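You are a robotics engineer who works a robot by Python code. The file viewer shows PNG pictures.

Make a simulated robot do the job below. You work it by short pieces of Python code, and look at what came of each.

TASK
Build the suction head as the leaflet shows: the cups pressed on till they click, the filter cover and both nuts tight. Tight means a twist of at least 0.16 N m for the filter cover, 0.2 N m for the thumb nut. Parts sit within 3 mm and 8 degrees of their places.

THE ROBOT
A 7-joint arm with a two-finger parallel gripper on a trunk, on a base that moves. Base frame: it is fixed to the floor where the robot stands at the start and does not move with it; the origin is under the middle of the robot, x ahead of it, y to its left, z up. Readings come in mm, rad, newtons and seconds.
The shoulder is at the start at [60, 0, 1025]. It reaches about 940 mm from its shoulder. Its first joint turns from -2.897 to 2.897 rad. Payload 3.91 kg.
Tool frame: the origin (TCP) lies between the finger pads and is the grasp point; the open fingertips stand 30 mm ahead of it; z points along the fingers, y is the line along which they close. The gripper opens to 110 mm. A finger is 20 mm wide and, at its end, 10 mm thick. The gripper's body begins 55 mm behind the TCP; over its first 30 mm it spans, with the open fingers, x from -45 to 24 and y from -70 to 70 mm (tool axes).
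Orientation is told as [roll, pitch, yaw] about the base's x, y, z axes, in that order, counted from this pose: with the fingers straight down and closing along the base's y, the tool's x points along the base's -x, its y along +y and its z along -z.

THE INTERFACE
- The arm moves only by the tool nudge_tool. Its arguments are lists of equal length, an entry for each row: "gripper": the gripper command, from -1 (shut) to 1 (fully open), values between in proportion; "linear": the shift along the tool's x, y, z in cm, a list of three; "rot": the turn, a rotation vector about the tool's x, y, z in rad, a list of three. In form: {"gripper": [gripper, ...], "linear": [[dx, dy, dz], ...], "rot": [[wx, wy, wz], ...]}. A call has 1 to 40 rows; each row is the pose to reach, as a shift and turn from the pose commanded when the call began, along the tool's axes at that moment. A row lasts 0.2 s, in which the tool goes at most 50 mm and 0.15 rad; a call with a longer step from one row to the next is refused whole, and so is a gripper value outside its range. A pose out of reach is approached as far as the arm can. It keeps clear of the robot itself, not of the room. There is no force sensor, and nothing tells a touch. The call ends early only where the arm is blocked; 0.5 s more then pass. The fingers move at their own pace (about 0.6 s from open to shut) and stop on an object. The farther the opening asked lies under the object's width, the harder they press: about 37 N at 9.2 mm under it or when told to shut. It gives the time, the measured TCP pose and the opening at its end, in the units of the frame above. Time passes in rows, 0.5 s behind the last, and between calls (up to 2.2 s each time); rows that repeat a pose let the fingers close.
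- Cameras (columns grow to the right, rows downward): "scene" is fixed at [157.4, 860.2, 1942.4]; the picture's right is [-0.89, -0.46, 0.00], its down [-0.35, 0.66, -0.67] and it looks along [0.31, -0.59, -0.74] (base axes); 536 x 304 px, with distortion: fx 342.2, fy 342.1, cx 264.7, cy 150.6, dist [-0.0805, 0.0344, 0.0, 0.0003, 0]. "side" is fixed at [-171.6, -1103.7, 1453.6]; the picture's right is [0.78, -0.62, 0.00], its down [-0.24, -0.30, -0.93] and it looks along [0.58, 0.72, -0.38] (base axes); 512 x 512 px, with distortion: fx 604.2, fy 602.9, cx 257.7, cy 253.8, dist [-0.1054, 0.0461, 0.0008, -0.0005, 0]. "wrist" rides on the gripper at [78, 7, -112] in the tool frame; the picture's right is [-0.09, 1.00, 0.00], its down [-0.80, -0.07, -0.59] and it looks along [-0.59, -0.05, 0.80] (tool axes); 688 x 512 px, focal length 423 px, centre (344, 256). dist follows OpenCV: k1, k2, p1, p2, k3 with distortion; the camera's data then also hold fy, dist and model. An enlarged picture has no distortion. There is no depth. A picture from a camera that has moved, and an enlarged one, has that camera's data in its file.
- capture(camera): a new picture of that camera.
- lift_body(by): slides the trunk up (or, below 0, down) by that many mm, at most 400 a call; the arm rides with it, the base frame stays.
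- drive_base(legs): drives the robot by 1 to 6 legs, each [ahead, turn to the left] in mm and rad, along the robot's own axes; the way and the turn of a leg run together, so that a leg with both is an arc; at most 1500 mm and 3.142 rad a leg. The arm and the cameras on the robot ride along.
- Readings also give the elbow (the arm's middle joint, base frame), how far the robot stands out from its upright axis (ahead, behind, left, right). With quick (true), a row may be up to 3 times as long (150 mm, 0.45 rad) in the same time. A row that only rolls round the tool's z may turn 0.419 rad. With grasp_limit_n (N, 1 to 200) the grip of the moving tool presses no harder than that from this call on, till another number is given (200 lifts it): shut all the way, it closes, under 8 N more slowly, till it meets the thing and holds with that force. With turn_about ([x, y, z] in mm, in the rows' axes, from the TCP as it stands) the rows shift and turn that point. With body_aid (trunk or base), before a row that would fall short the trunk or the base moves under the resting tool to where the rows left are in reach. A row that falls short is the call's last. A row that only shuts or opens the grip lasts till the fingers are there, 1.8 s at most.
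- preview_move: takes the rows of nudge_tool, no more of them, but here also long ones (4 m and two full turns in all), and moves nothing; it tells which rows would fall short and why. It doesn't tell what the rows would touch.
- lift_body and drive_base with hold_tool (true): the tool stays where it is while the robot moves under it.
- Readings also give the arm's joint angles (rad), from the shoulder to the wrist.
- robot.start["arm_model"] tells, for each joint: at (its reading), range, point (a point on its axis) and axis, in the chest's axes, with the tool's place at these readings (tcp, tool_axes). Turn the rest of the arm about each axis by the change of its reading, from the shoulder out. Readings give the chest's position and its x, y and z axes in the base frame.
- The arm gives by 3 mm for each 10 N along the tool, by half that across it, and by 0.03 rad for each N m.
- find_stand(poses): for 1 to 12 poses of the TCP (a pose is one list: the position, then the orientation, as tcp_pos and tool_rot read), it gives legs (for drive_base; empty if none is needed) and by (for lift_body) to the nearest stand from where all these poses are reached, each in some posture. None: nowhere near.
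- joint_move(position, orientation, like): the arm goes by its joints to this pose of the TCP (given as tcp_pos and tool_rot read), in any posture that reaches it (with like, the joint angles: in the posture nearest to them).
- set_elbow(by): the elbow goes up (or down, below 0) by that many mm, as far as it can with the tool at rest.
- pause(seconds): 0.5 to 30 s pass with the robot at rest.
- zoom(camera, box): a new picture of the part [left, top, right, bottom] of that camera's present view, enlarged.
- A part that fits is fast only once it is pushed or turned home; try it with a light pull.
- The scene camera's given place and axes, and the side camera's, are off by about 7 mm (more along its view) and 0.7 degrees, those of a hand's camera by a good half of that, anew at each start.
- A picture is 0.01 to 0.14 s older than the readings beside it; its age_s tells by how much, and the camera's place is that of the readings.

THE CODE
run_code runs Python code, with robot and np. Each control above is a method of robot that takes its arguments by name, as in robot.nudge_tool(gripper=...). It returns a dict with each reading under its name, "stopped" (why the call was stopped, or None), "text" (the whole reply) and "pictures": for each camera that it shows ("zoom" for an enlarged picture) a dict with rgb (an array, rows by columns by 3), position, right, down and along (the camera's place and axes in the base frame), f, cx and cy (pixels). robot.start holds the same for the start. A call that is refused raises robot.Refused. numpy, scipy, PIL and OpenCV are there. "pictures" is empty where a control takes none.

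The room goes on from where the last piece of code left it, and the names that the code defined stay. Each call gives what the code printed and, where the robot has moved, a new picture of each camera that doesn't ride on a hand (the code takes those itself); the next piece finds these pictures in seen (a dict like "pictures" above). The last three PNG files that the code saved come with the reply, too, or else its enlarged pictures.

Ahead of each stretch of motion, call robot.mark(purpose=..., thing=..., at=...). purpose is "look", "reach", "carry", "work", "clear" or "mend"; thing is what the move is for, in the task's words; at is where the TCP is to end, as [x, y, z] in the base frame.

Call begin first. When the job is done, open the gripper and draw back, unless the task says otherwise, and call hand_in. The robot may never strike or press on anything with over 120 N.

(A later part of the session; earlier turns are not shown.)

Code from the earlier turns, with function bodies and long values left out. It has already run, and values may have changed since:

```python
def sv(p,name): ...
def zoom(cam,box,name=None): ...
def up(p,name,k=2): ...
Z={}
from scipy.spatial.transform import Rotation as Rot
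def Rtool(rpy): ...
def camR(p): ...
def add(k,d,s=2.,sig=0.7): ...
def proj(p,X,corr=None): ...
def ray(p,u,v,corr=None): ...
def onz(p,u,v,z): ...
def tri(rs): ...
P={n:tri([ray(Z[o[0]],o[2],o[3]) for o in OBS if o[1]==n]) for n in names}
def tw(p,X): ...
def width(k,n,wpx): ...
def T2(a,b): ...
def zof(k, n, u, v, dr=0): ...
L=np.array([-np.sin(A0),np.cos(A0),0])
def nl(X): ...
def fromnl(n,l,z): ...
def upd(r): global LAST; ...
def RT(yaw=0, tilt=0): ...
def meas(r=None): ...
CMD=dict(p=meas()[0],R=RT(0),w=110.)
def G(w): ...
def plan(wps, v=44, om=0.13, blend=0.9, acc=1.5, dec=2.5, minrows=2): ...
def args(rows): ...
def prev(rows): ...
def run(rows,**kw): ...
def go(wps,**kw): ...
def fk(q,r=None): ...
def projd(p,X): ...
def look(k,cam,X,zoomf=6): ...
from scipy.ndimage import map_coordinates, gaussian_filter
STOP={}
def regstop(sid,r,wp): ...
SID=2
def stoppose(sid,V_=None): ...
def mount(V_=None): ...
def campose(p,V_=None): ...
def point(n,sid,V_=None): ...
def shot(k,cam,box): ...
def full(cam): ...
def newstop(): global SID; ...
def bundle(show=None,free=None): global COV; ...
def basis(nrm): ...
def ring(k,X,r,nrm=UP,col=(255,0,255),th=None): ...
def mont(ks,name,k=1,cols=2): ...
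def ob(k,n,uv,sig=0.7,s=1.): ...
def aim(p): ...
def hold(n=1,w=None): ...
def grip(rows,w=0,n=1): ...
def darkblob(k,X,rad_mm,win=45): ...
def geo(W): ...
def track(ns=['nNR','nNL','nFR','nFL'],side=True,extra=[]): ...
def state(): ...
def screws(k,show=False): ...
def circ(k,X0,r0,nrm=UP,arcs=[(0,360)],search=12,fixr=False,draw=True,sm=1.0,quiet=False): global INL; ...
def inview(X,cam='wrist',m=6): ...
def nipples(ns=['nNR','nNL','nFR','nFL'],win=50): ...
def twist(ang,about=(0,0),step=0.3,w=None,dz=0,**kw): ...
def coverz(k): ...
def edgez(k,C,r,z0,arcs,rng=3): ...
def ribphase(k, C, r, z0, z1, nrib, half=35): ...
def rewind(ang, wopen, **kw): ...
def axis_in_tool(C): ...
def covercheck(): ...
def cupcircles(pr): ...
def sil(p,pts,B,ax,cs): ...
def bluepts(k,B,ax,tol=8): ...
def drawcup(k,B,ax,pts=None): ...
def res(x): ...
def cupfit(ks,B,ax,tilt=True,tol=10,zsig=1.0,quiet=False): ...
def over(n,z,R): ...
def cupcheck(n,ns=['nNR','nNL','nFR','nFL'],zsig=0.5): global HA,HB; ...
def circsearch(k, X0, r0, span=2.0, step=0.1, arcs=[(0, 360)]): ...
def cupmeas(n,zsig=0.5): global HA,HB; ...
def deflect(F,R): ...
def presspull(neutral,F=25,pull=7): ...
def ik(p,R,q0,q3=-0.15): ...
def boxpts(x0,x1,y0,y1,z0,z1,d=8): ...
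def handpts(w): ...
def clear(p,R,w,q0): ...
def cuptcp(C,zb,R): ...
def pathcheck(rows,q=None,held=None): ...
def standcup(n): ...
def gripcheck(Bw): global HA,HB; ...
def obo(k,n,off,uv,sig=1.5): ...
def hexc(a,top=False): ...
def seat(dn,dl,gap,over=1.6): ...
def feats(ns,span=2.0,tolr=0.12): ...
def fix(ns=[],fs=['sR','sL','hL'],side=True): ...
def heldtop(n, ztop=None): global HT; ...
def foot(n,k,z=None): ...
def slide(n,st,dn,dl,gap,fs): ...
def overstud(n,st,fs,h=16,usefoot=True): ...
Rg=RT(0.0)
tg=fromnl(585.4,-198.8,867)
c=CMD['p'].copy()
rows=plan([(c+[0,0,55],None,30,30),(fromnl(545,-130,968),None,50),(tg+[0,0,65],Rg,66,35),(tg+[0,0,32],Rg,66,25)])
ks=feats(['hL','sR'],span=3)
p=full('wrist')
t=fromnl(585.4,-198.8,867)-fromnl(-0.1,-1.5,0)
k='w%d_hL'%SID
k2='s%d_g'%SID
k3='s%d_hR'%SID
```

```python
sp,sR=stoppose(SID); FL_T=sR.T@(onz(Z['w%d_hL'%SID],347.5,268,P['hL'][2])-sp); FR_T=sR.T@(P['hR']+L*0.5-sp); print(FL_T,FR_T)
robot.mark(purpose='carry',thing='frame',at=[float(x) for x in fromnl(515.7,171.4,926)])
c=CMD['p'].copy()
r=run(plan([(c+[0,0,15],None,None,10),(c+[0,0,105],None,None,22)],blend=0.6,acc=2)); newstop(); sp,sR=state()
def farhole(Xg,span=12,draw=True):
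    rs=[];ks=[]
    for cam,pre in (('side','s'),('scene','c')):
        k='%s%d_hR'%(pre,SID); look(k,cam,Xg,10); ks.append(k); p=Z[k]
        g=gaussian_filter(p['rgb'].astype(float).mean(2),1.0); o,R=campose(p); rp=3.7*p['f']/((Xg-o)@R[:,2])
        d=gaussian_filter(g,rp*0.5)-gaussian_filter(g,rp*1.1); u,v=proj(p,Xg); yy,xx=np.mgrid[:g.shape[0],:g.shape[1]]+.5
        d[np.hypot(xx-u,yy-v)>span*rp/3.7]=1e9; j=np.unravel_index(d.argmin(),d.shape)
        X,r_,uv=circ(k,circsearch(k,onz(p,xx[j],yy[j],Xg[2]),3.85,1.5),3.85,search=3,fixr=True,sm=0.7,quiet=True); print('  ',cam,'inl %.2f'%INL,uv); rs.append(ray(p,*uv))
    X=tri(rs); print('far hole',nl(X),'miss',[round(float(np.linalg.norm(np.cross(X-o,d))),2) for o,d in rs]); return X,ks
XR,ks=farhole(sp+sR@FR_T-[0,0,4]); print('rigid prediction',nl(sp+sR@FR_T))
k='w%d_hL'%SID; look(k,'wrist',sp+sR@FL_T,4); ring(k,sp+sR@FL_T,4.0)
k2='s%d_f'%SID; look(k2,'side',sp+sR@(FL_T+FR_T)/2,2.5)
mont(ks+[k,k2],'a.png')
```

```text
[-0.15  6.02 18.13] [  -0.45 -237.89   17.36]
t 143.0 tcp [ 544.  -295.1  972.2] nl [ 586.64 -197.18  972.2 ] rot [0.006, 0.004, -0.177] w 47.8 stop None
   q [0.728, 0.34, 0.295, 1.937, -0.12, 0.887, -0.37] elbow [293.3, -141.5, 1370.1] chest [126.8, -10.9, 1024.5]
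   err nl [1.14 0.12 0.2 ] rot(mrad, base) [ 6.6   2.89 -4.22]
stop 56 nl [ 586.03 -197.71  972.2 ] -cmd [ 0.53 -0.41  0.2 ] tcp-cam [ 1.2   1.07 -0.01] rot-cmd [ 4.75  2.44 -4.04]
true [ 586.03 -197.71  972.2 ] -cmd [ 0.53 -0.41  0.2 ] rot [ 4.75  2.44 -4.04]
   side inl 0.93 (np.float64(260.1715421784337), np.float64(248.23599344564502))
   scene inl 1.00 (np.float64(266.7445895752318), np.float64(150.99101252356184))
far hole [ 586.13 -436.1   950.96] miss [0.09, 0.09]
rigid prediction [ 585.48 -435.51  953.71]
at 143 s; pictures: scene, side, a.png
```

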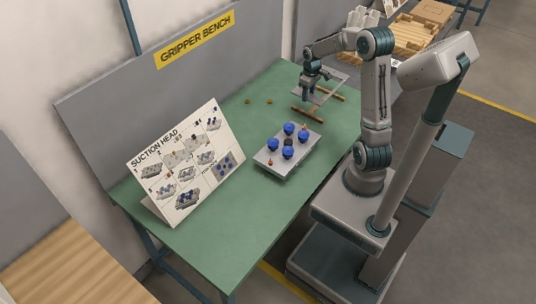

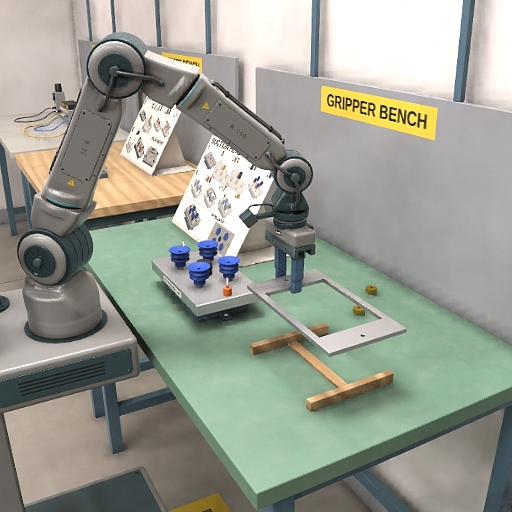

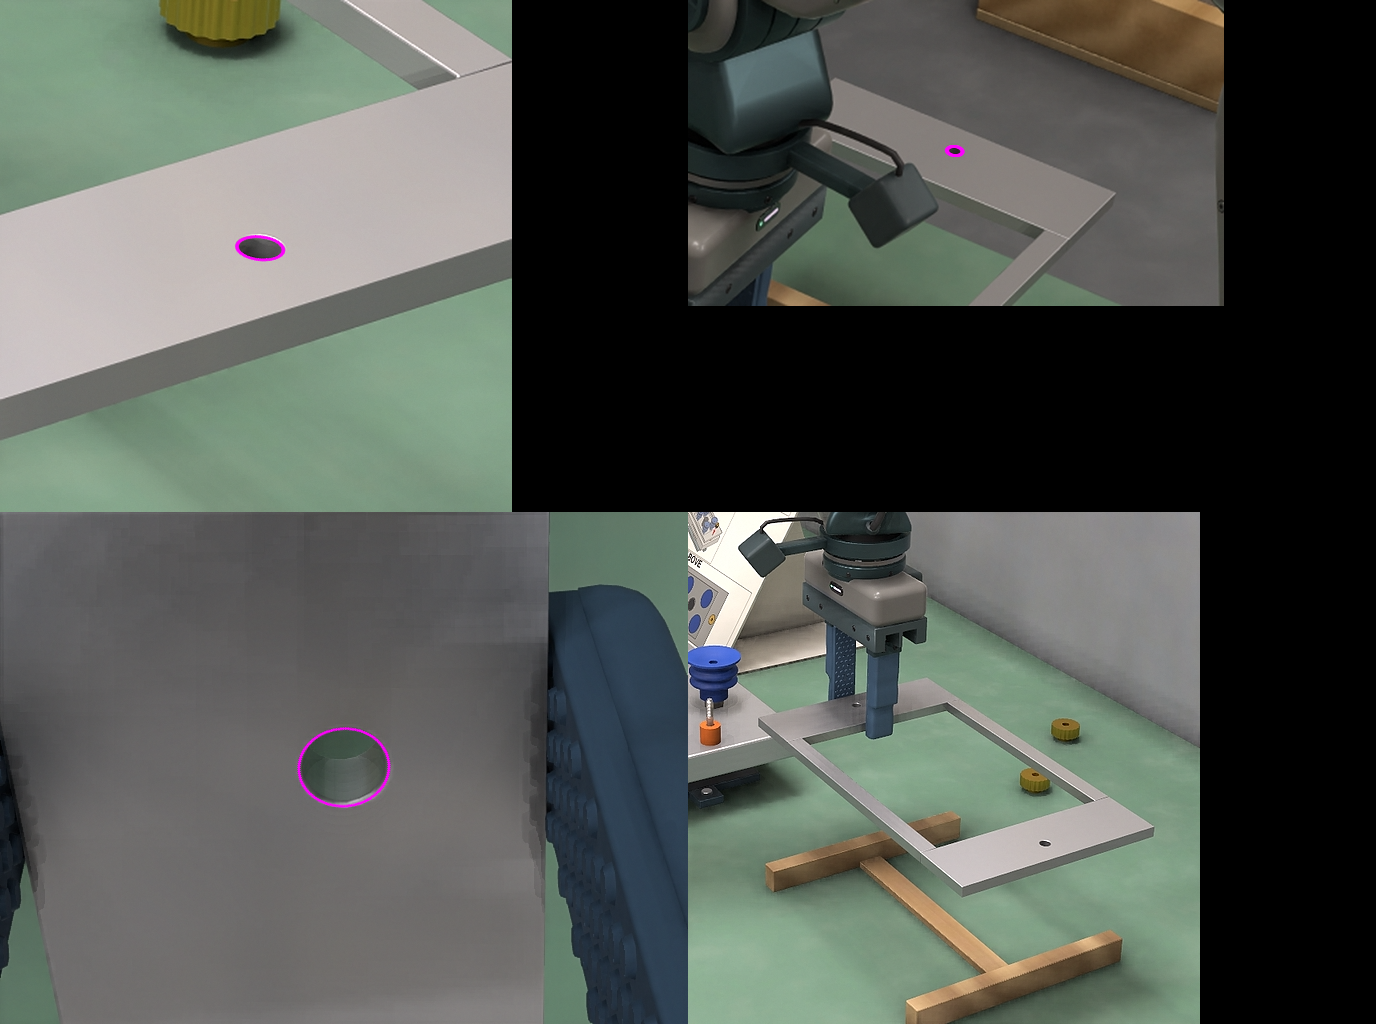

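```python
FR_T=sR.T@(XR-sp)
t=np.array([P['sL'][0],P['sL'][1],963+0.])-RT(0)@np.array([FL_T[0],FL_T[1],0])-fromnl(0.5,-0.5,0); c=CMD['p'].copy()
rows=plan([(c+fromnl(-12,60,14),None,None),(t+fromnl(3,-18,24),None,None),(t,None,None,16)],v=32,acc=2.5,dec=3)
r=run(rows)
def nearhole():
    global FL_T
    sp,sR=stoppose(SID); X0=sp+sR@FL_T; k='w%d_hL'%SID; look(k,'wrist',X0,6)
    X,r_,uv=circ(k,X0,4.02,search=3,fixr=True,quiet=True); print('near hole',nl(X),'inl %.2f'%INL,'in tool',sR.T@(X-sp)); return X,k
def framecheck(fs=['dNL','dFL']):
    global FR_T
    sp,sR=fix([],fs); XL,k=nearhole(); XR,ks=farhole(sp+sR@FR_T,span=5); FR_T=sR.T@(XR-sp)
    print('L-stud',nl(XL-P['sL']),'R-stud',nl(XR-P['sR']),'span %.2f'%np.linalg.norm(XL-XR),'far in tool',FR_T)
    k2='s%d_f'%SID; look(k2,'side',P['sock']+[0,0,30],3.2)
    mont(ks+[k,k2],'a.png'); return XL,XR
XL,XR=framecheck(); up(full('wrist'),'b.png',1.5)
```

```text
t 147.2 tcp [536.3  79.1 963.7] nl [514.71 170.13 963.7 ] rot [0.002, 0.001, -0.172] w 47.8 stop None
   q [0.164, 0.187, 0.674, 2.224, -0.164, 0.778, 0.616] elbow [285.8, -33.4, 1392.1] chest [126.6, -10.5, 1023.7]
   err nl [-0.39 -1.73  0.7 ] rot(mrad, base) [2.14 0.64 0.79]
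stop 57 nl [514.37 170.46 963.61] -cmd [-0.74 -1.39  0.61] tcp-cam [ 0.69 -0.67  0.19] rot-cmd [ 1.37 -0.25  0.91]
   dNL ok [-0.47  0.17  0.  ] 3.97
   dFL rejected 4.09 0.42
  screws [array([ 0.55, -0.99]), array([ 0.7 , -0.39]), array([ 0.61, -0.15])]
rms 0.40903802278158197
true [514.71 170.42 963.8 ] -cmd [-0.4  -1.43  0.8 ] rot [ 0.91 -0.69  1.18]
near hole [514.87 176.58 945.67] inl 0.37 in tool [-0.15  6.15 18.13]
   side inl 0.91 (np.float64(252.9678237316067), np.float64(242.7399589437262))
   scene inl 1.00 (np.float64(268.28108051055005), np.float64(148.9831138204529))
far hole [515.8  -67.6  946.24] miss [0.09, 0.09]
L-stud [-0.89 -0.8  21.65] R-stud [ 0.19 -1.   22.11] span 244.19 far in tool [  -0.8  -238.04   17.34]
at 147 s; pictures: scene, side, a.png, b.png
```

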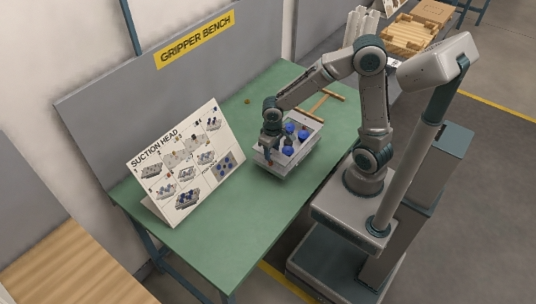

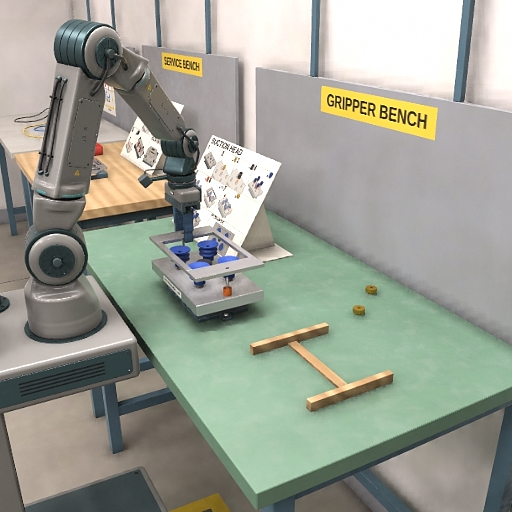

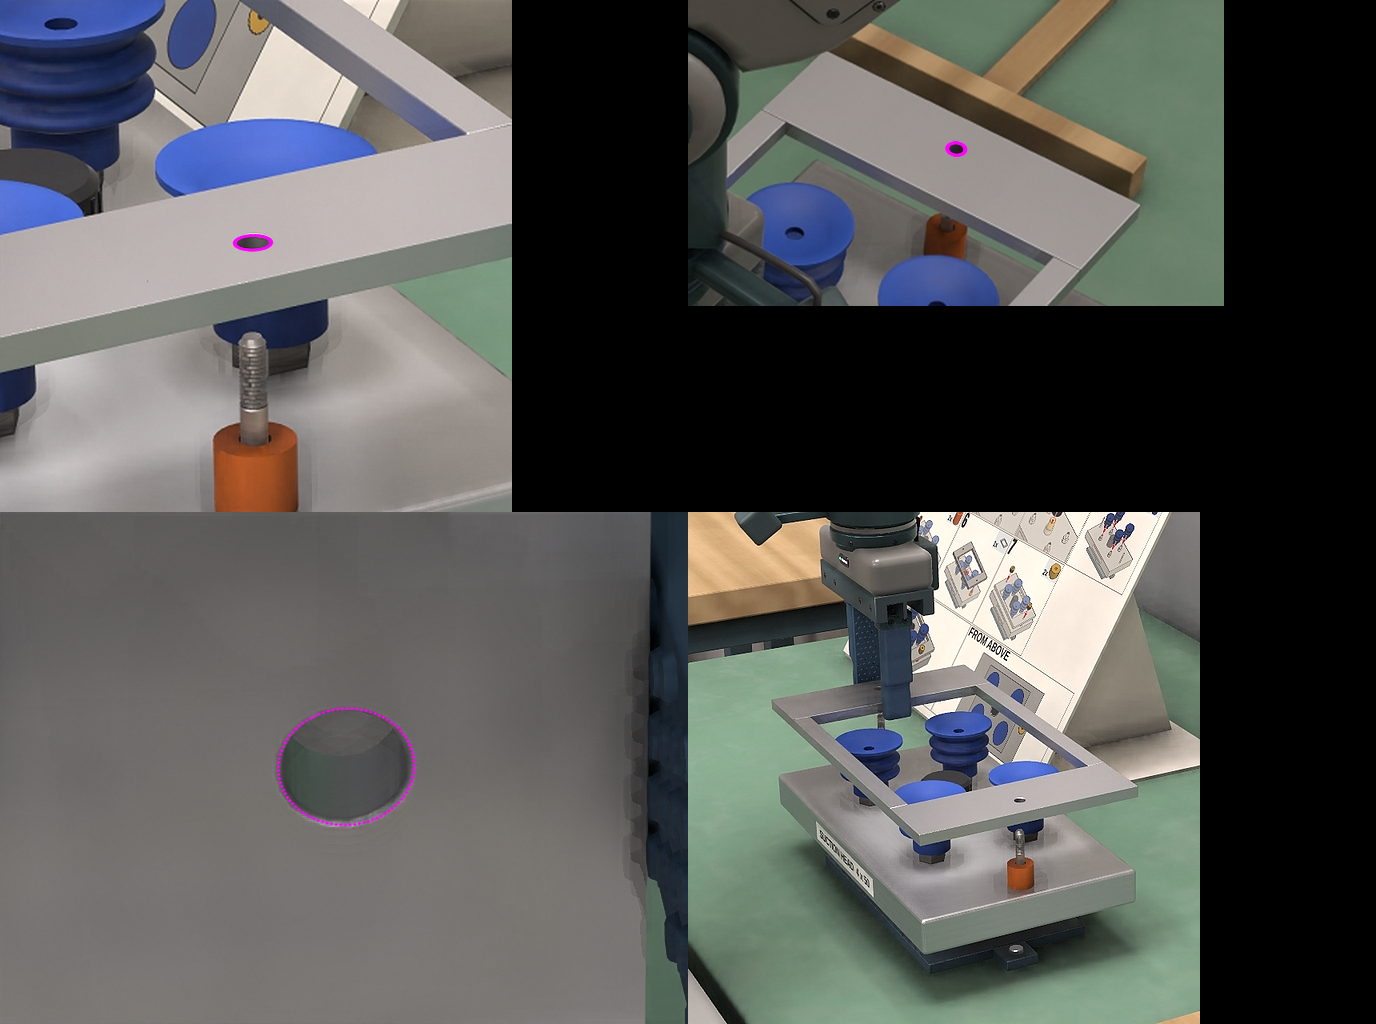

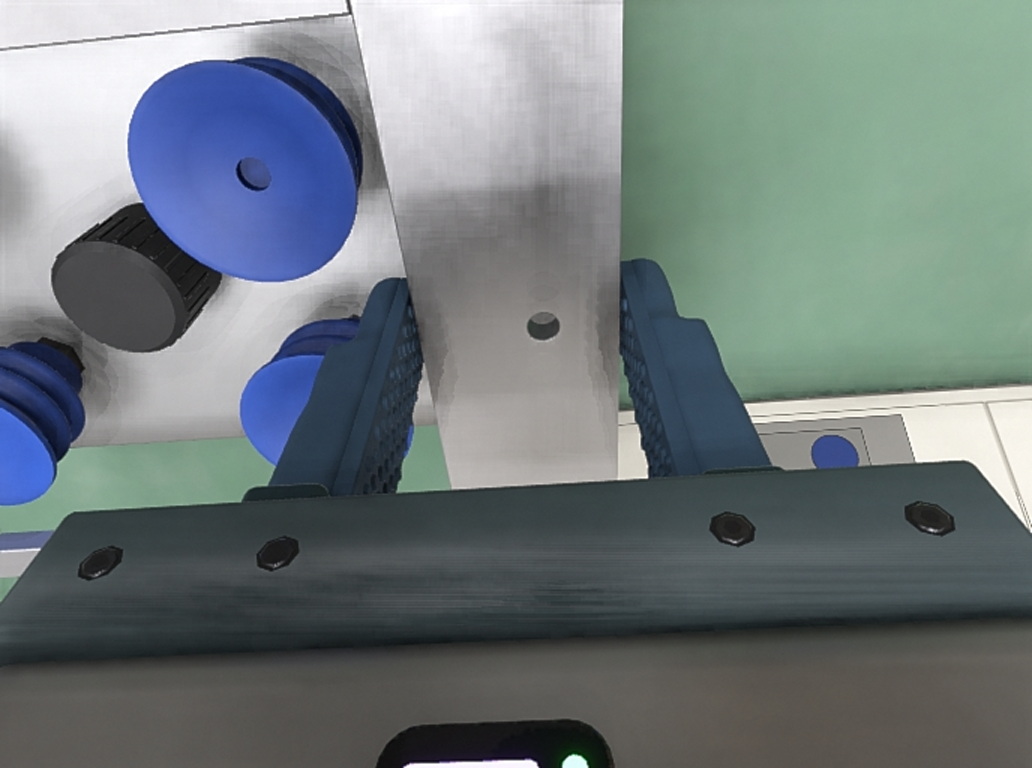

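```python
c=CMD['p'].copy(); Rn=Rot.from_rotvec([0,0,-0.0035]).as_matrix()@CMD['R']
r=run(plan([(c+fromnl(0.55,0.6,-11),Rn,None)],v=5))
XL,XR=framecheck()
```

```text
t 148.5 tcp [537.9  80.7 952.5] nl [516.02 171.98 952.5 ] rot [0.002, 0.001, -0.172] w 47.8 stop None
   q [0.148, 0.216, 0.663, 2.232, -0.194, 0.747, 0.644] elbow [297.6, -31.9, 1389.2] chest [126.9, -10.5, 1023.7]
   err nl [ 0.36 -0.48  0.5 ] rot(mrad, base) [2.14 0.64 4.29]
stop 58 nl [516.04 171.34 952.06] -cmd [ 0.38 -1.12  0.06] tcp-cam [-0.05  1.29  0.89] rot-cmd [0.67 0.46 3.58]
   dNL ok [-0.41 -0.35  0.  ] 3.98
   dFL rejected 3.93 0.41
  screws [array([-0.47, -0.38]), array([-0.47, -0.65]), array([-0.58, -0.39])]
rms 0.41151915348615936
true [516.28 171.78 952.19] -cmd [ 0.62 -0.67  0.19] rot [ 0.18 -0.71  4.24]
near hole [516.56 177.94 934.05] inl 0.47 in tool [-0.28  6.16 18.13]
   side inl 0.88 (np.float64(255.43355977831294), np.float64(257.0825232567021))
   scene inl 1.00 (np.float64(267.330090162464), np.float64(153.38782240463854))
far hole [517.24 -66.39 934.6 ] miss [0.12, 0.12]
L-stud [ 0.82  0.57 10.03] R-stud [ 1.63  0.22 10.48] span 244.34 far in tool [  -0.77 -238.18   17.54]
at 148 s; pictures: scene, side, a.png
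```

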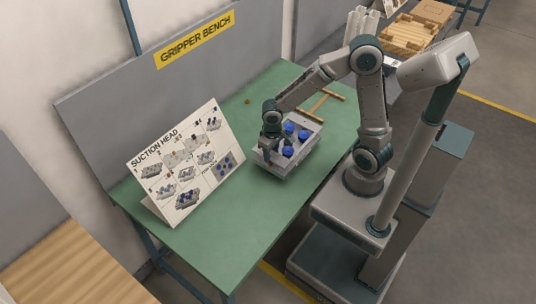

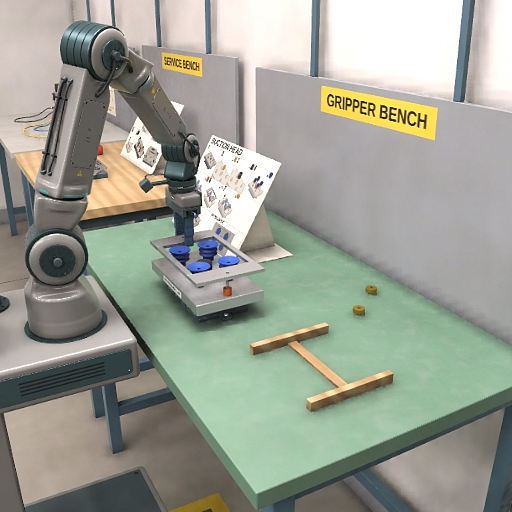

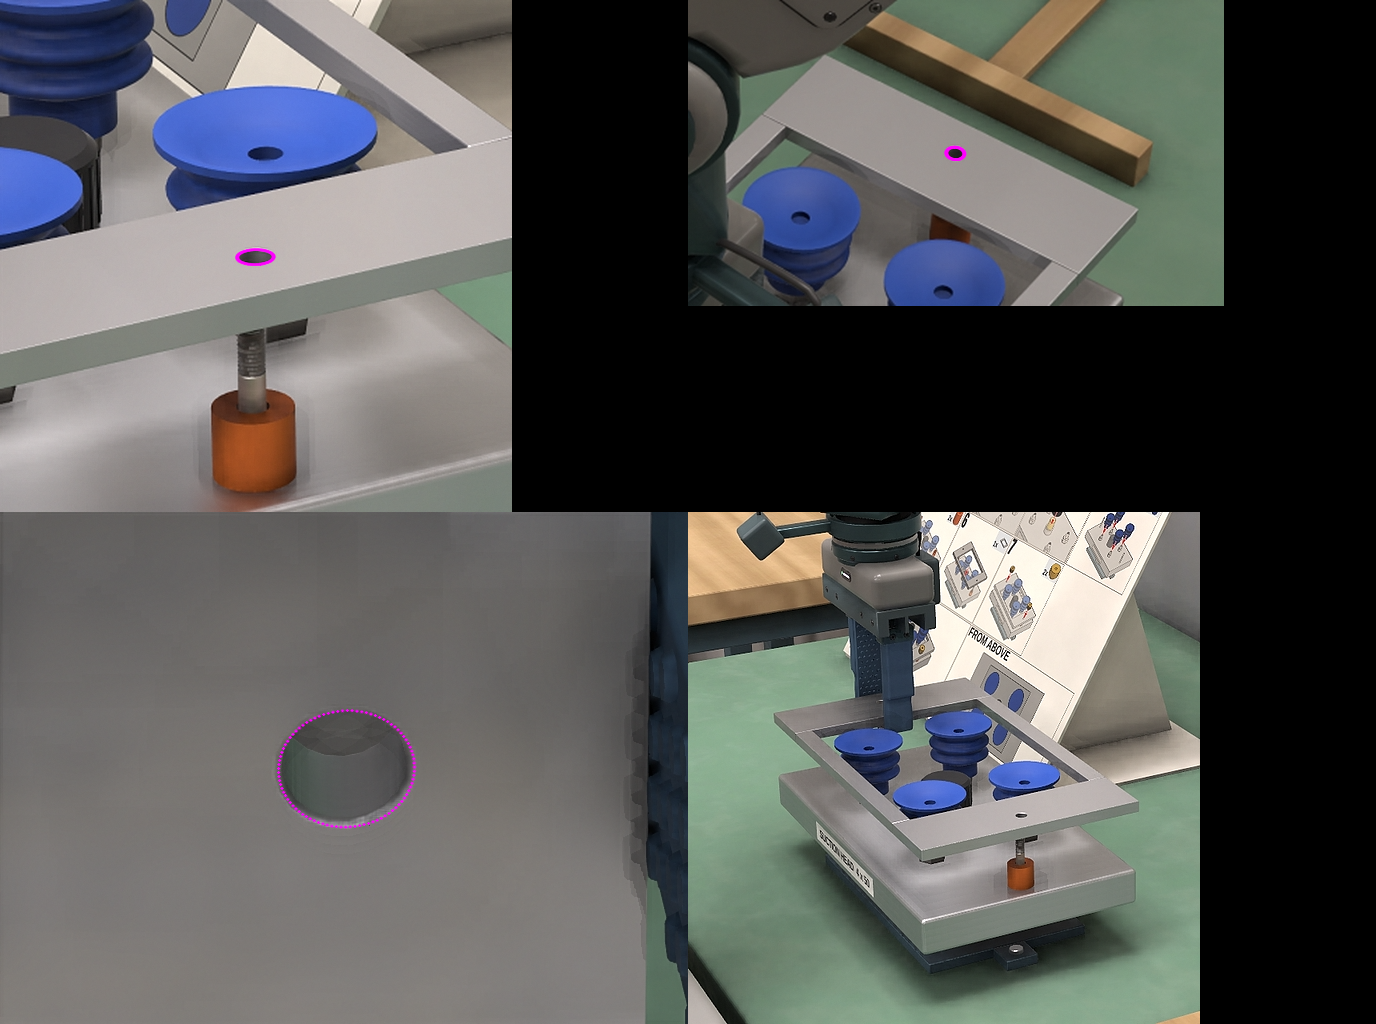

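```python
c=CMD['p'].copy(); R=CMD['R']; a=c+fromnl(-1.15,-0.4,-0.8); b=a+[0,0,-6.7]
r=run([(a,R,0),(a+(b-a)*0.15,R,0),(a+(b-a)*0.45,R,0),(a+(b-a)*0.8,R,0),(b,R,0)])
XL,XR=framecheck()
```

```text
t 149.9 tcp [537.6  80.1 945.7] nl [515.82 171.34 945.7 ] rot [0.002, 0.001, -0.174] w 47.8 stop None
   q [0.141, 0.23, 0.656, 2.243, -0.209, 0.726, 0.658] elbow [300.9, -38.5, 1387.9] chest [126.8, -10.5, 1023.7]
   err nl [ 1.31 -0.72  1.2 ] rot(mrad, base) [2.14 0.64 2.29]
stop 59 nl [515.79 171.   945.72] -cmd [ 1.28 -1.05  1.22] tcp-cam [ 0.08  0.66 -0.03] rot-cmd [ 0.62 -0.31  3.09]
   dNL ok [0.24 0.33 0.  ] 3.99
   dFL rejected 4.01 0.41
  screws [array([-0.62,  0.36]), array([-0.51,  0.47]), array([-0.81,  0.63])]
rms 0.40980358847348813
true [515.52 170.71 945.7 ] -cmd [ 1.01 -1.35  1.2 ] rot [ 0.31 -0.75  3.42]
near hole [515.84 176.78 927.57] inl 0.50 in tool [-0.31  6.07 18.13]
   side inl 0.89 (np.float64(255.244974613725), np.float64(255.23088329469442))
   scene inl 0.97 (np.float64(266.8973054380748), np.float64(152.94385128967508))
far hole [516.37 -67.34 928.22] miss [0.12, 0.12]
L-stud [ 0.09 -0.6   3.55] R-stud [ 0.75 -0.73  4.09] span 244.12 far in tool [  -0.86 -238.05   17.41]
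at 150 s; pictures: scene, side, a.png
```

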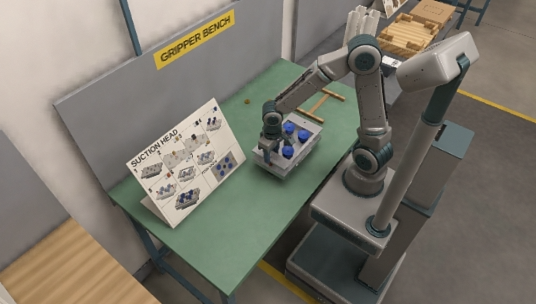

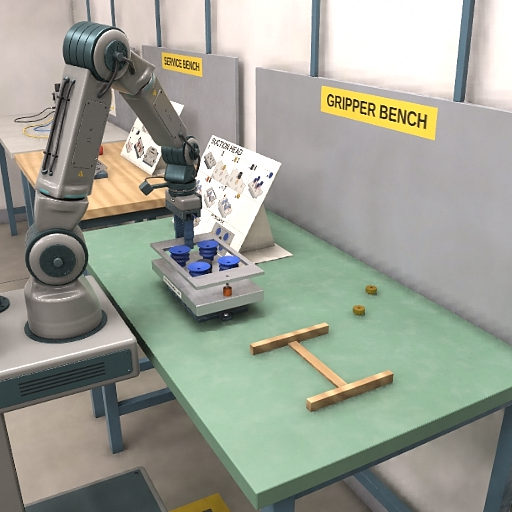

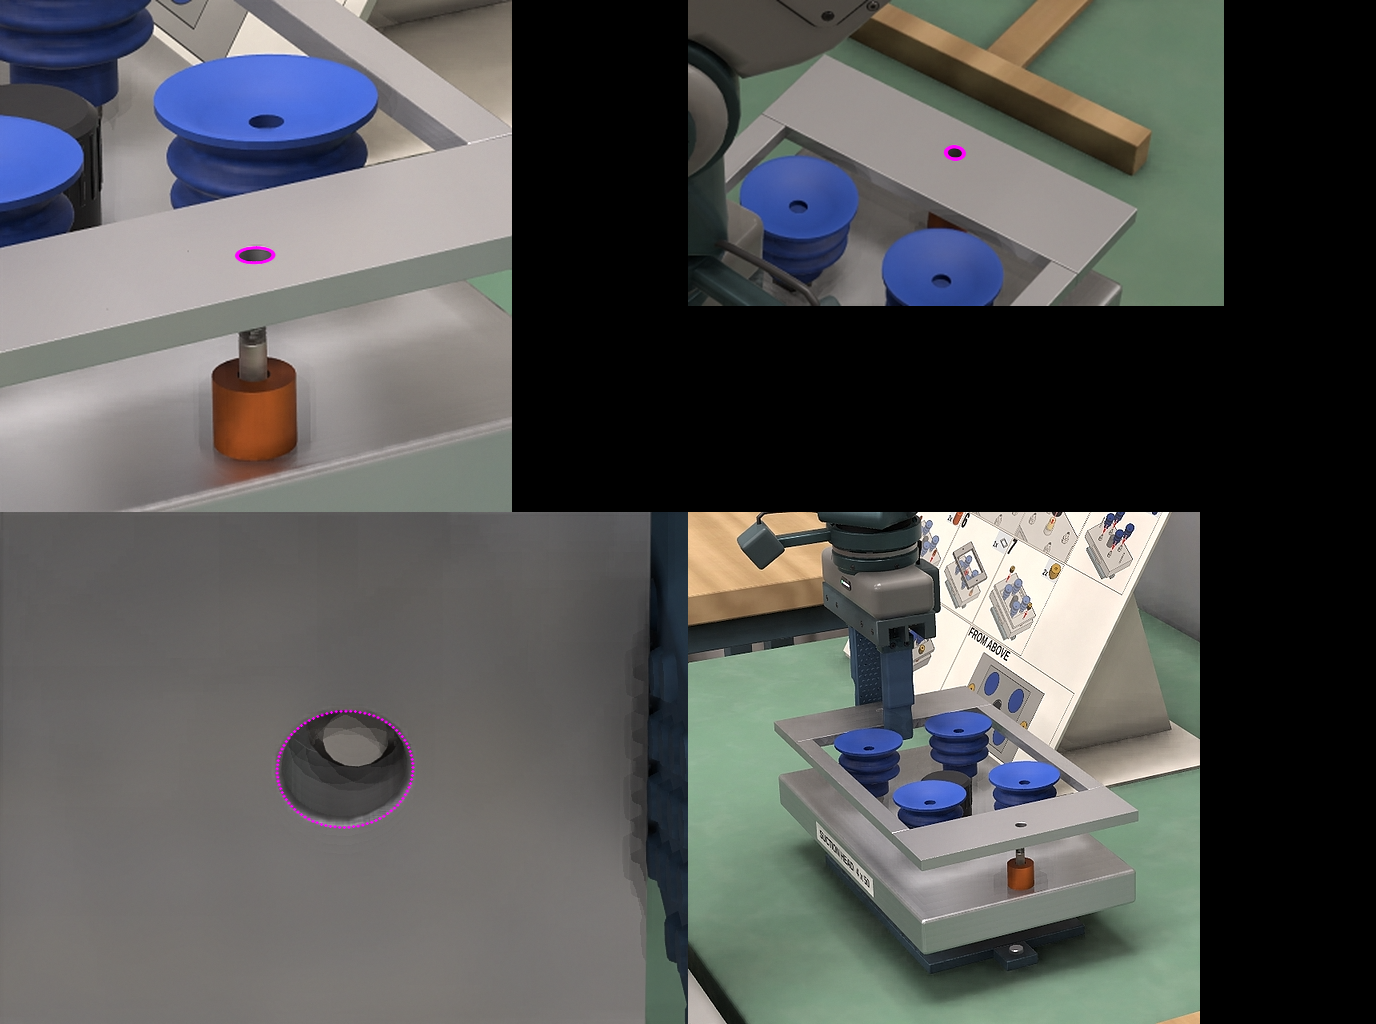

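```python
c=CMD['p'].copy(); R=CMD['R']; a=c+fromnl(-0.15,0.5,-1.2); b=c+fromnl(-0.15,0.5,-19.1)
r=run([(a,R,0)]+[(a+(b-a)*s,R,0) for s in (0.17,0.37,0.57,0.76,0.92,1)])
sp,sR=fix([],['dNL','sL']); print('near hole',nl(sp+sR@FL_T))
k='w%d_hL'%SID; look(k,'wrist',sp+sR@FL_T,4)
k2='s%d_hR'%SID; look(k2,'side',P['sR']-[0,0,20],10); k3='c%d_hL'%SID; look(k3,'scene',P['sL']-[0,0,20],8); k4='s%d_f'%SID; look(k4,'side',P['sock']+[0,0,30],3.2)
mont([k,k2,k3,k4],'a.png')
```

```text
t 151.7 tcp [536.1  82.6 927.2] nl [513.92 173.54 927.2 ] rot [0.002, 0.001, -0.172] w 47.8 stop None
   q [0.112, 0.272, 0.635, 2.26, -0.257, 0.675, 0.705] elbow [320.2, -37.2, 1381.6] chest [126.8, -10.5, 1023.7]
   err nl [-0.44  0.99  1.8 ] rot(mrad, base) [2.14 0.64 4.29]
stop 60 nl [513.84 172.75 927.08] -cmd [-0.52  0.19  1.68] tcp-cam [0.16 1.58 0.25] rot-cmd [ 0.94 -0.48  4.37]
   dNL ok [-1.19  0.77  0.  ] 3.98
   sL ok [-1.2   0.76  0.  ] 1.98
  screws [array([ 3.71, -0.46]), array([ 3.62, -0.66]), array([ 3.68, -0.15])]
rms 0.40922350520363215
true [514.95 172.03 927.18] -cmd [ 0.59 -0.53  1.78] rot [ 0.92 -0.05  4.28]
near hole [515.1  178.07 909.05]
at 152 s; pictures: scene, side, a.png
```

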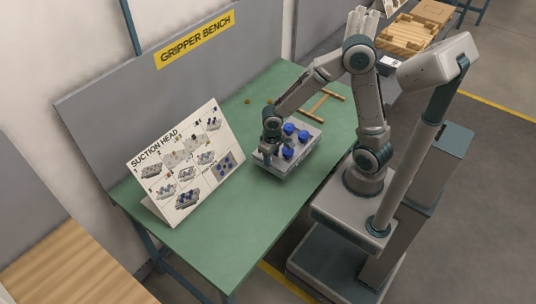

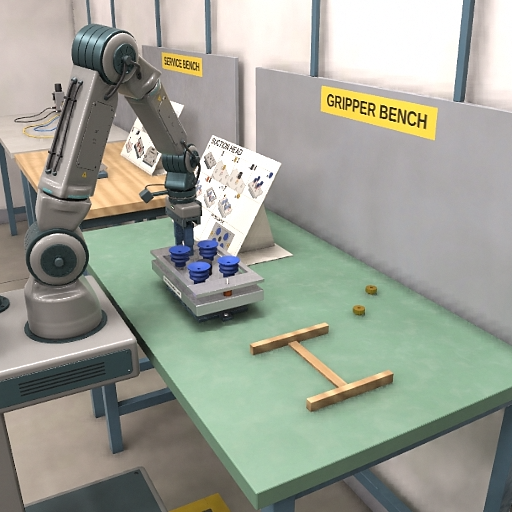

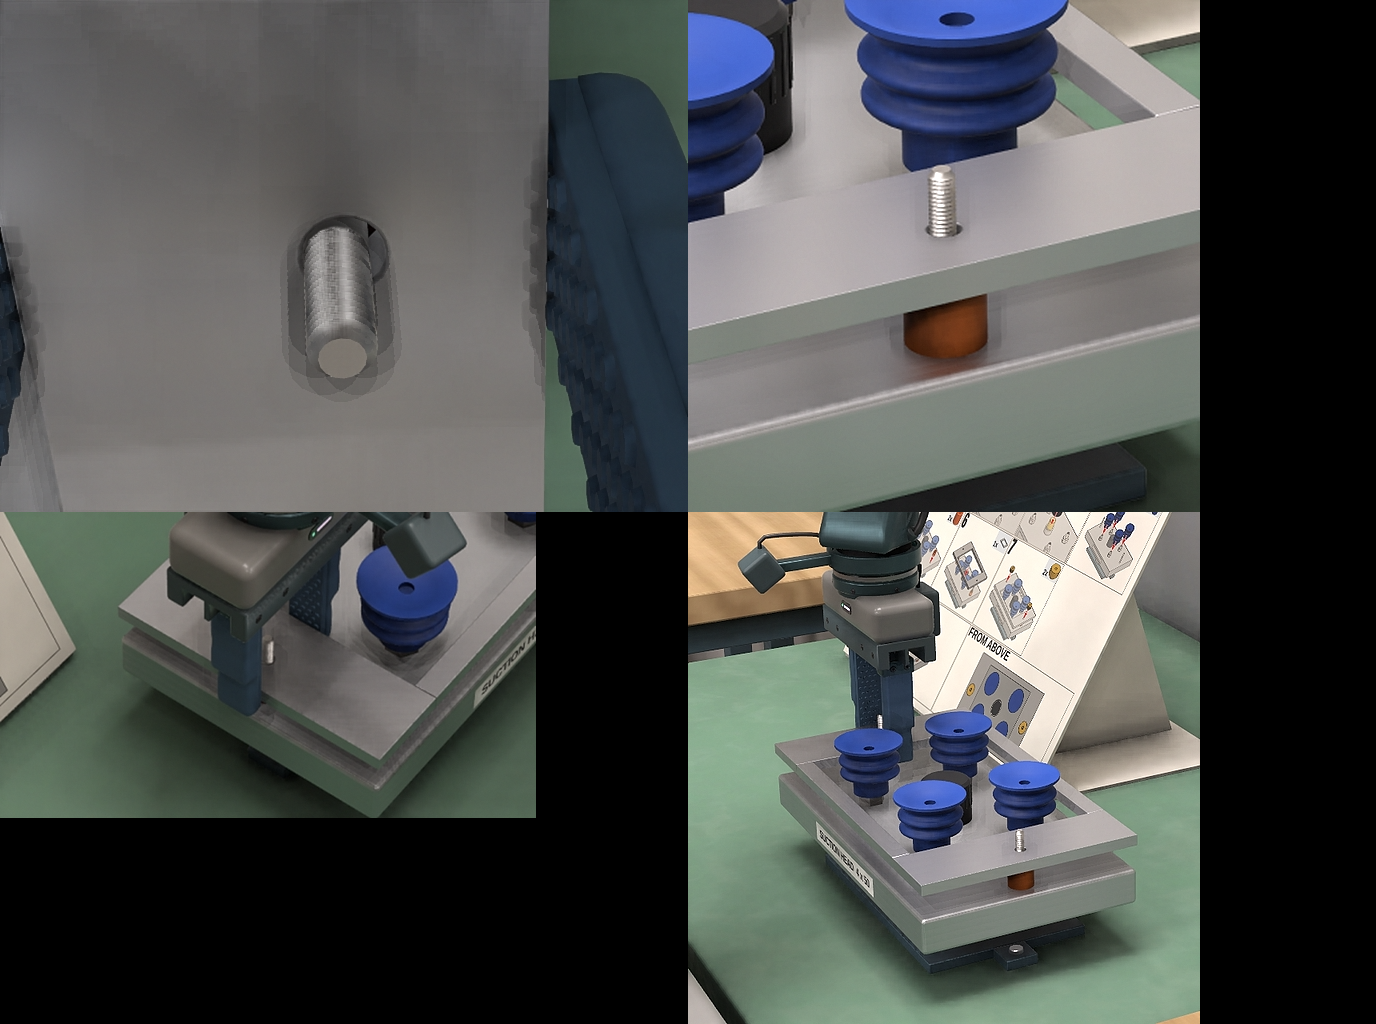

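```python
c=CMD['p'].copy()
robot.mark(purpose='clear',thing='frame',at=[float(c[0]),float(c[1]),990])
r=run([(c,CMD['R'],55)])
Rg=RT(1.45); tg=np.array([P['nut2'][0],P['nut2'][1],854.5])
rows=plan([(c+[0,0,66],None,55,28),(fromnl(600,65,995),RT(0.35),52),(fromnl(765,-155,935),RT(1.33),48),(tg+[0,0,38],Rg,48,28)],om=0.135)
pathcheck(rows); prev(rows+[(tg,Rg,40)])
robot.mark(purpose='reach',thing='thumb nut',at=[float(x) for x in tg])
r=run(rows); newstop()
ks=feats(['nut2'],span=4); k2='s%d_g'%SID; look(k2,'side',STOP[SID]['p']+[0,0,20],6); screws(k2)
bundle(['nut2']); sp,sR=state()
k3='s%d_n'%SID; look(k3,'side',P['nut2'],12); k4='s%d_f'%SID; look(k4,'side',P['sock']+[0,0,10],3.6)
mont(ks+[k2,k3,k4],'a.png')
```

```text
t 152.6 tcp [537.1  80.9 927.7] nl [515.19 172.04 927.7 ] rot [0.002, -0.002, -0.179] w 54.7 stop None
   q [0.112, 0.274, 0.632, 2.258, -0.257, 0.675, 0.71] elbow [320.2, -37.2, 1381.6] chest [126.6, -10.5, 1023.7]
   err nl [ 0.83 -0.52  2.3 ] rot(mrad, base) [ 1.62 -2.32 -2.71]
{'hand_leaf': 127.87, 'wrist_leaf': 146.5, 'arm_leaf': 185.47, 'board': 120.06, 'q4': 1.28, 'q6': 0.68, 'err': 0.0}
18 rows; every row is in reach
t 157.1 tcp [ 742.6 -311.9  890.5] nl [ 785.17 -179.58  890.5 ] rot [-0.001, -0.004, 1.277] w 49.1 stop None
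   q [0.648, 0.932, 0.618, 1.279, -0.545, 1.096, -1.428] elbow [424.6, -241.9, 1229.6] chest [127.8, -11.0, 1025.3]
   err nl [ 0.65 -1.05 -2.  ] rot(mrad, base) [ 3.54 -2.12 -0.21]
stop 61 nl [ 785.59 -179.14  890.86] -cmd [ 1.08 -0.62 -1.64] tcp-cam [-0.85 -0.87 -0.73] rot-cmd [ 5.06 -2.12 -1.36]
   nut2 ok [ 0.15 -1.36  0.  ] 3.34
  screws [array([-2.75, -1.48]), array([-2.66, -1.44]), array([-2.38, -1.35])]
nut2 [ 784.35 -178.91  835.53] sd [0.41 0.37 0.48]
rms 0.407633576096697
true [ 785.24 -178.29  891.12] -cmd [ 0.72  0.23 -1.38] rot [ 5.   -2.28 -1.29]
at 157 s; pictures: scene, side, a.png
```

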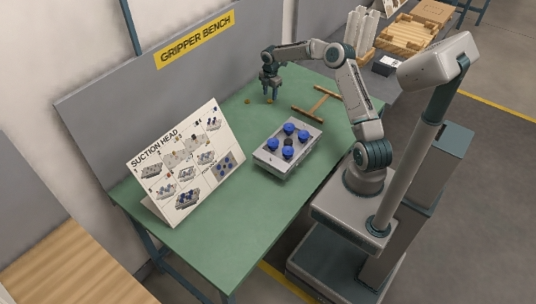

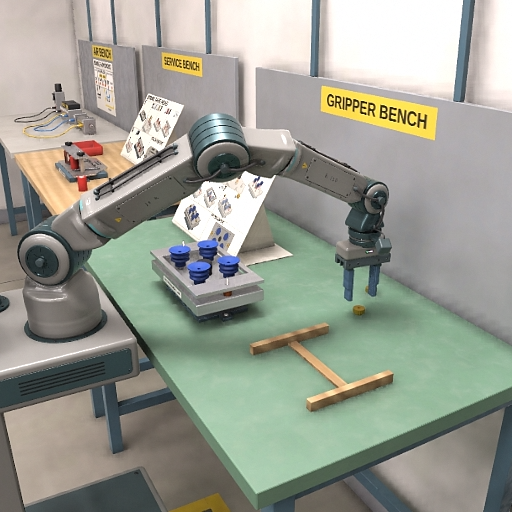

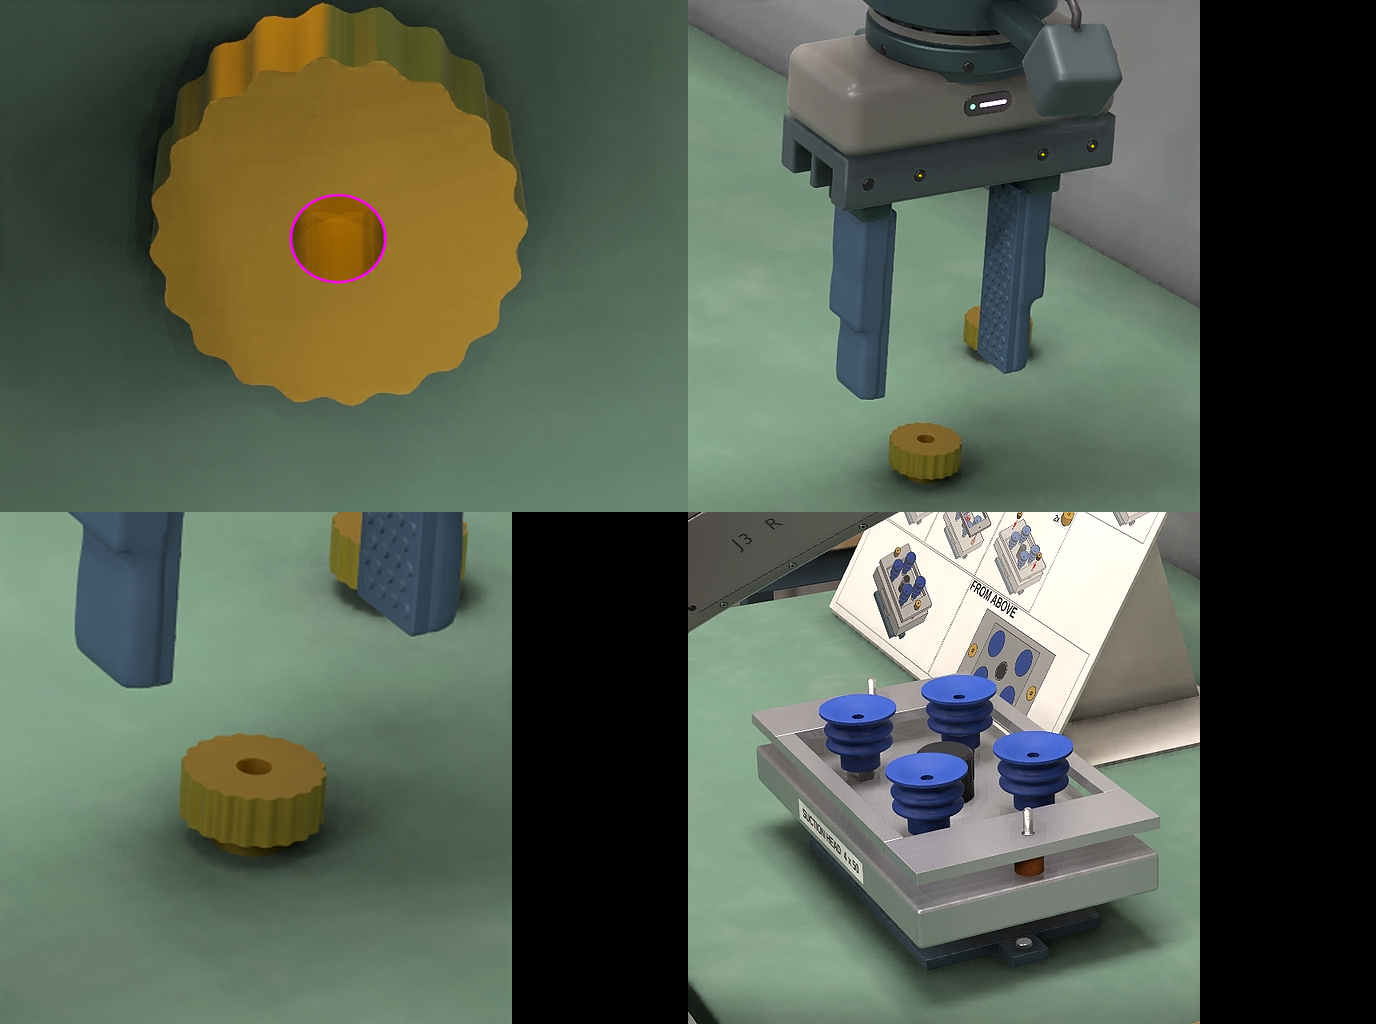

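```python
XR,ks=farhole(np.array([P['sR'][0],P['sR'][1],908.4]),span=1) if False else (None,None)
k='s%d_fr'%SID; look(k,'side',P['sR']-[0,0,16],10); print('frame top at right stud',edgez(k,P['sR'],3.9,908.4,[(170,320)],2))
t=np.array([P['nut2'][0],P['nut2'][1],854.5])-fromnl(0.7,-0.1,-1.0)
r=run(grip(plan([(t+[0,0,16],None,40),(t,None,36)],v=18,blend=0.4)),grasp_limit_n=25); newstop()
k2='s%d_g'%SID; look(k2,'side',STOP[SID]['p']+[0,0,20],6); screws(k2); bundle(); state()
kh,X=heldtop('nut2',P['nut2'][2]); mont([k,kh],'c.png')
assert 23<r['gripper_width']<28
Rp=RT(2.65); t=np.array([P['sR'][0],P['sR'][1],P['sR'][2]+7+15.3])-Rp@HT-fromnl(0.7,-0.4,-0.7); p0=CMD['p']
rows=plan([(p0+[0,0,50],None,None,30),(fromnl(690,-150,972),RT(1.9),None),(fromnl(540,-82,988),RT(2.58),None),(t,Rp,None,22)],om=0.135)
prev(rows+[(t-[0,0,22],Rp,0)])
```

```text
frame top at right stud 908.3499999999982
t 159.2 tcp [ 743.1 -311.3  855.6] nl [ 785.56 -178.9   855.6 ] rot [0.0, -0.006, 1.277] w 25.0 stop None
   q [0.641, 0.976, 0.593, 1.295, -0.564, 1.035, -1.417] elbow [430.0, -249.5, 1213.1] chest [127.7, -11.1, 1025.3]
   err nl [ 1.91 -0.1   0.1 ] rot(mrad, base) [ 5.74 -1.74 -0.21]
stop 62 nl [ 785.06 -179.99  855.92] -cmd [ 1.42 -1.18  0.42] tcp-cam [ 0.99  2.18 -0.63] rot-cmd [ 5.52 -1.62 -0.73]
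  screws [array([-2.58, -1.14]), array([-2.37, -1.17]), array([-2.37, -1.12])]
rms 0.4062101725012772
true [ 784.55 -179.38  856.18] -cmd [ 0.91 -0.57  0.68] rot [ 5.38 -1.74 -0.7 ]
held top in tool [-0.22  0.05 20.69] r 3.34 inl 1.00
15 rows; every row is in reach
at 159 s; pictures: scene, side, c.png
```

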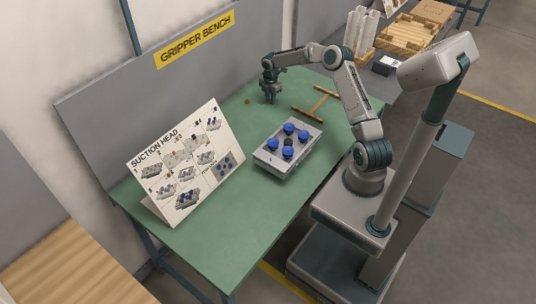

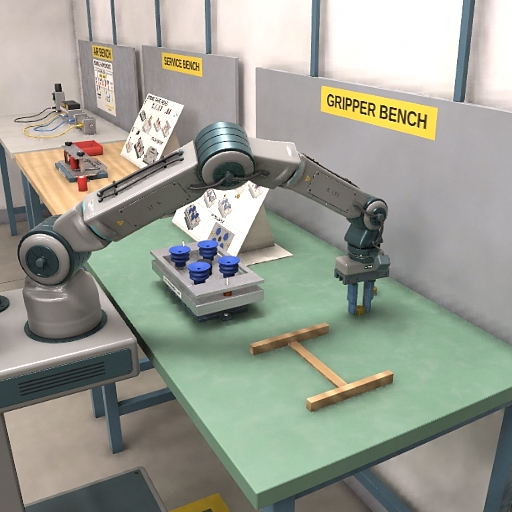

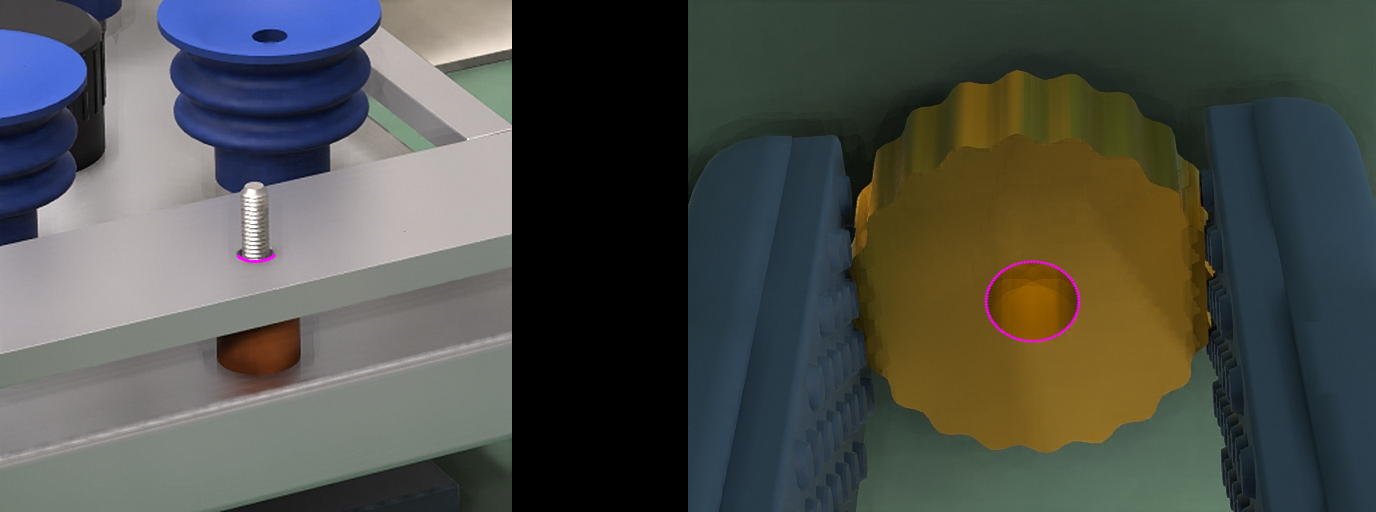

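```python
t=t-[0,0,1.0]
rows=plan([(p0+[0,0,50],None,None,30),(fromnl(690,-150,972),RT(1.9),None),(fromnl(540,-82,988),RT(2.58),None),(t,Rp,None,22)],om=0.135)
robot.mark(purpose='carry',thing='thumb nut',at=[float(t[0]),float(t[1]),946])
r=run(rows)
d=overstud('nut2','sR',['dNR','dFR','dNL','dFL'],h=15.3,usefoot=False); up(full('wrist'),'b.png',1.5)
```

```text
t 162.4 tcp [ 496.1 -153.7  966. ] nl [515.14 -66.12 966.  ] rot [0.003, 0.0, 2.477] w 25.0 stop None
   q [1.428, 0.288, 1.333, 2.3, -0.394, 0.812, -2.477] elbow [221.2, -136.7, 1388.7] chest [127.8, -10.8, 1025.5]
   err nl [-0.    0.15 -0.79] rot(mrad, base) [-2.36  1.85 -0.21]
stop 63 nl [516.06 -65.96 965.89] -cmd [ 0.92  0.31 -0.9 ] tcp-cam [-1.83 -0.31  0.22] rot-cmd [-1.03  2.63 -0.38]
   dNR rejected 3.95 0.46
   dFR ok [0.42 0.62 0.  ] 3.97
rms 0.4055146987460014
true [515.63 -66.39 965.67] -cmd [ 0.49 -0.12 -1.12] rot [-1.12  2.7  -0.34]
held top in tool [-0.27  0.05 20.69] r 3.32 inl 1.00
bottom - stud top [-0.37  0.24  5.59]
at 162 s; pictures: scene, side, a.png, b.png
```

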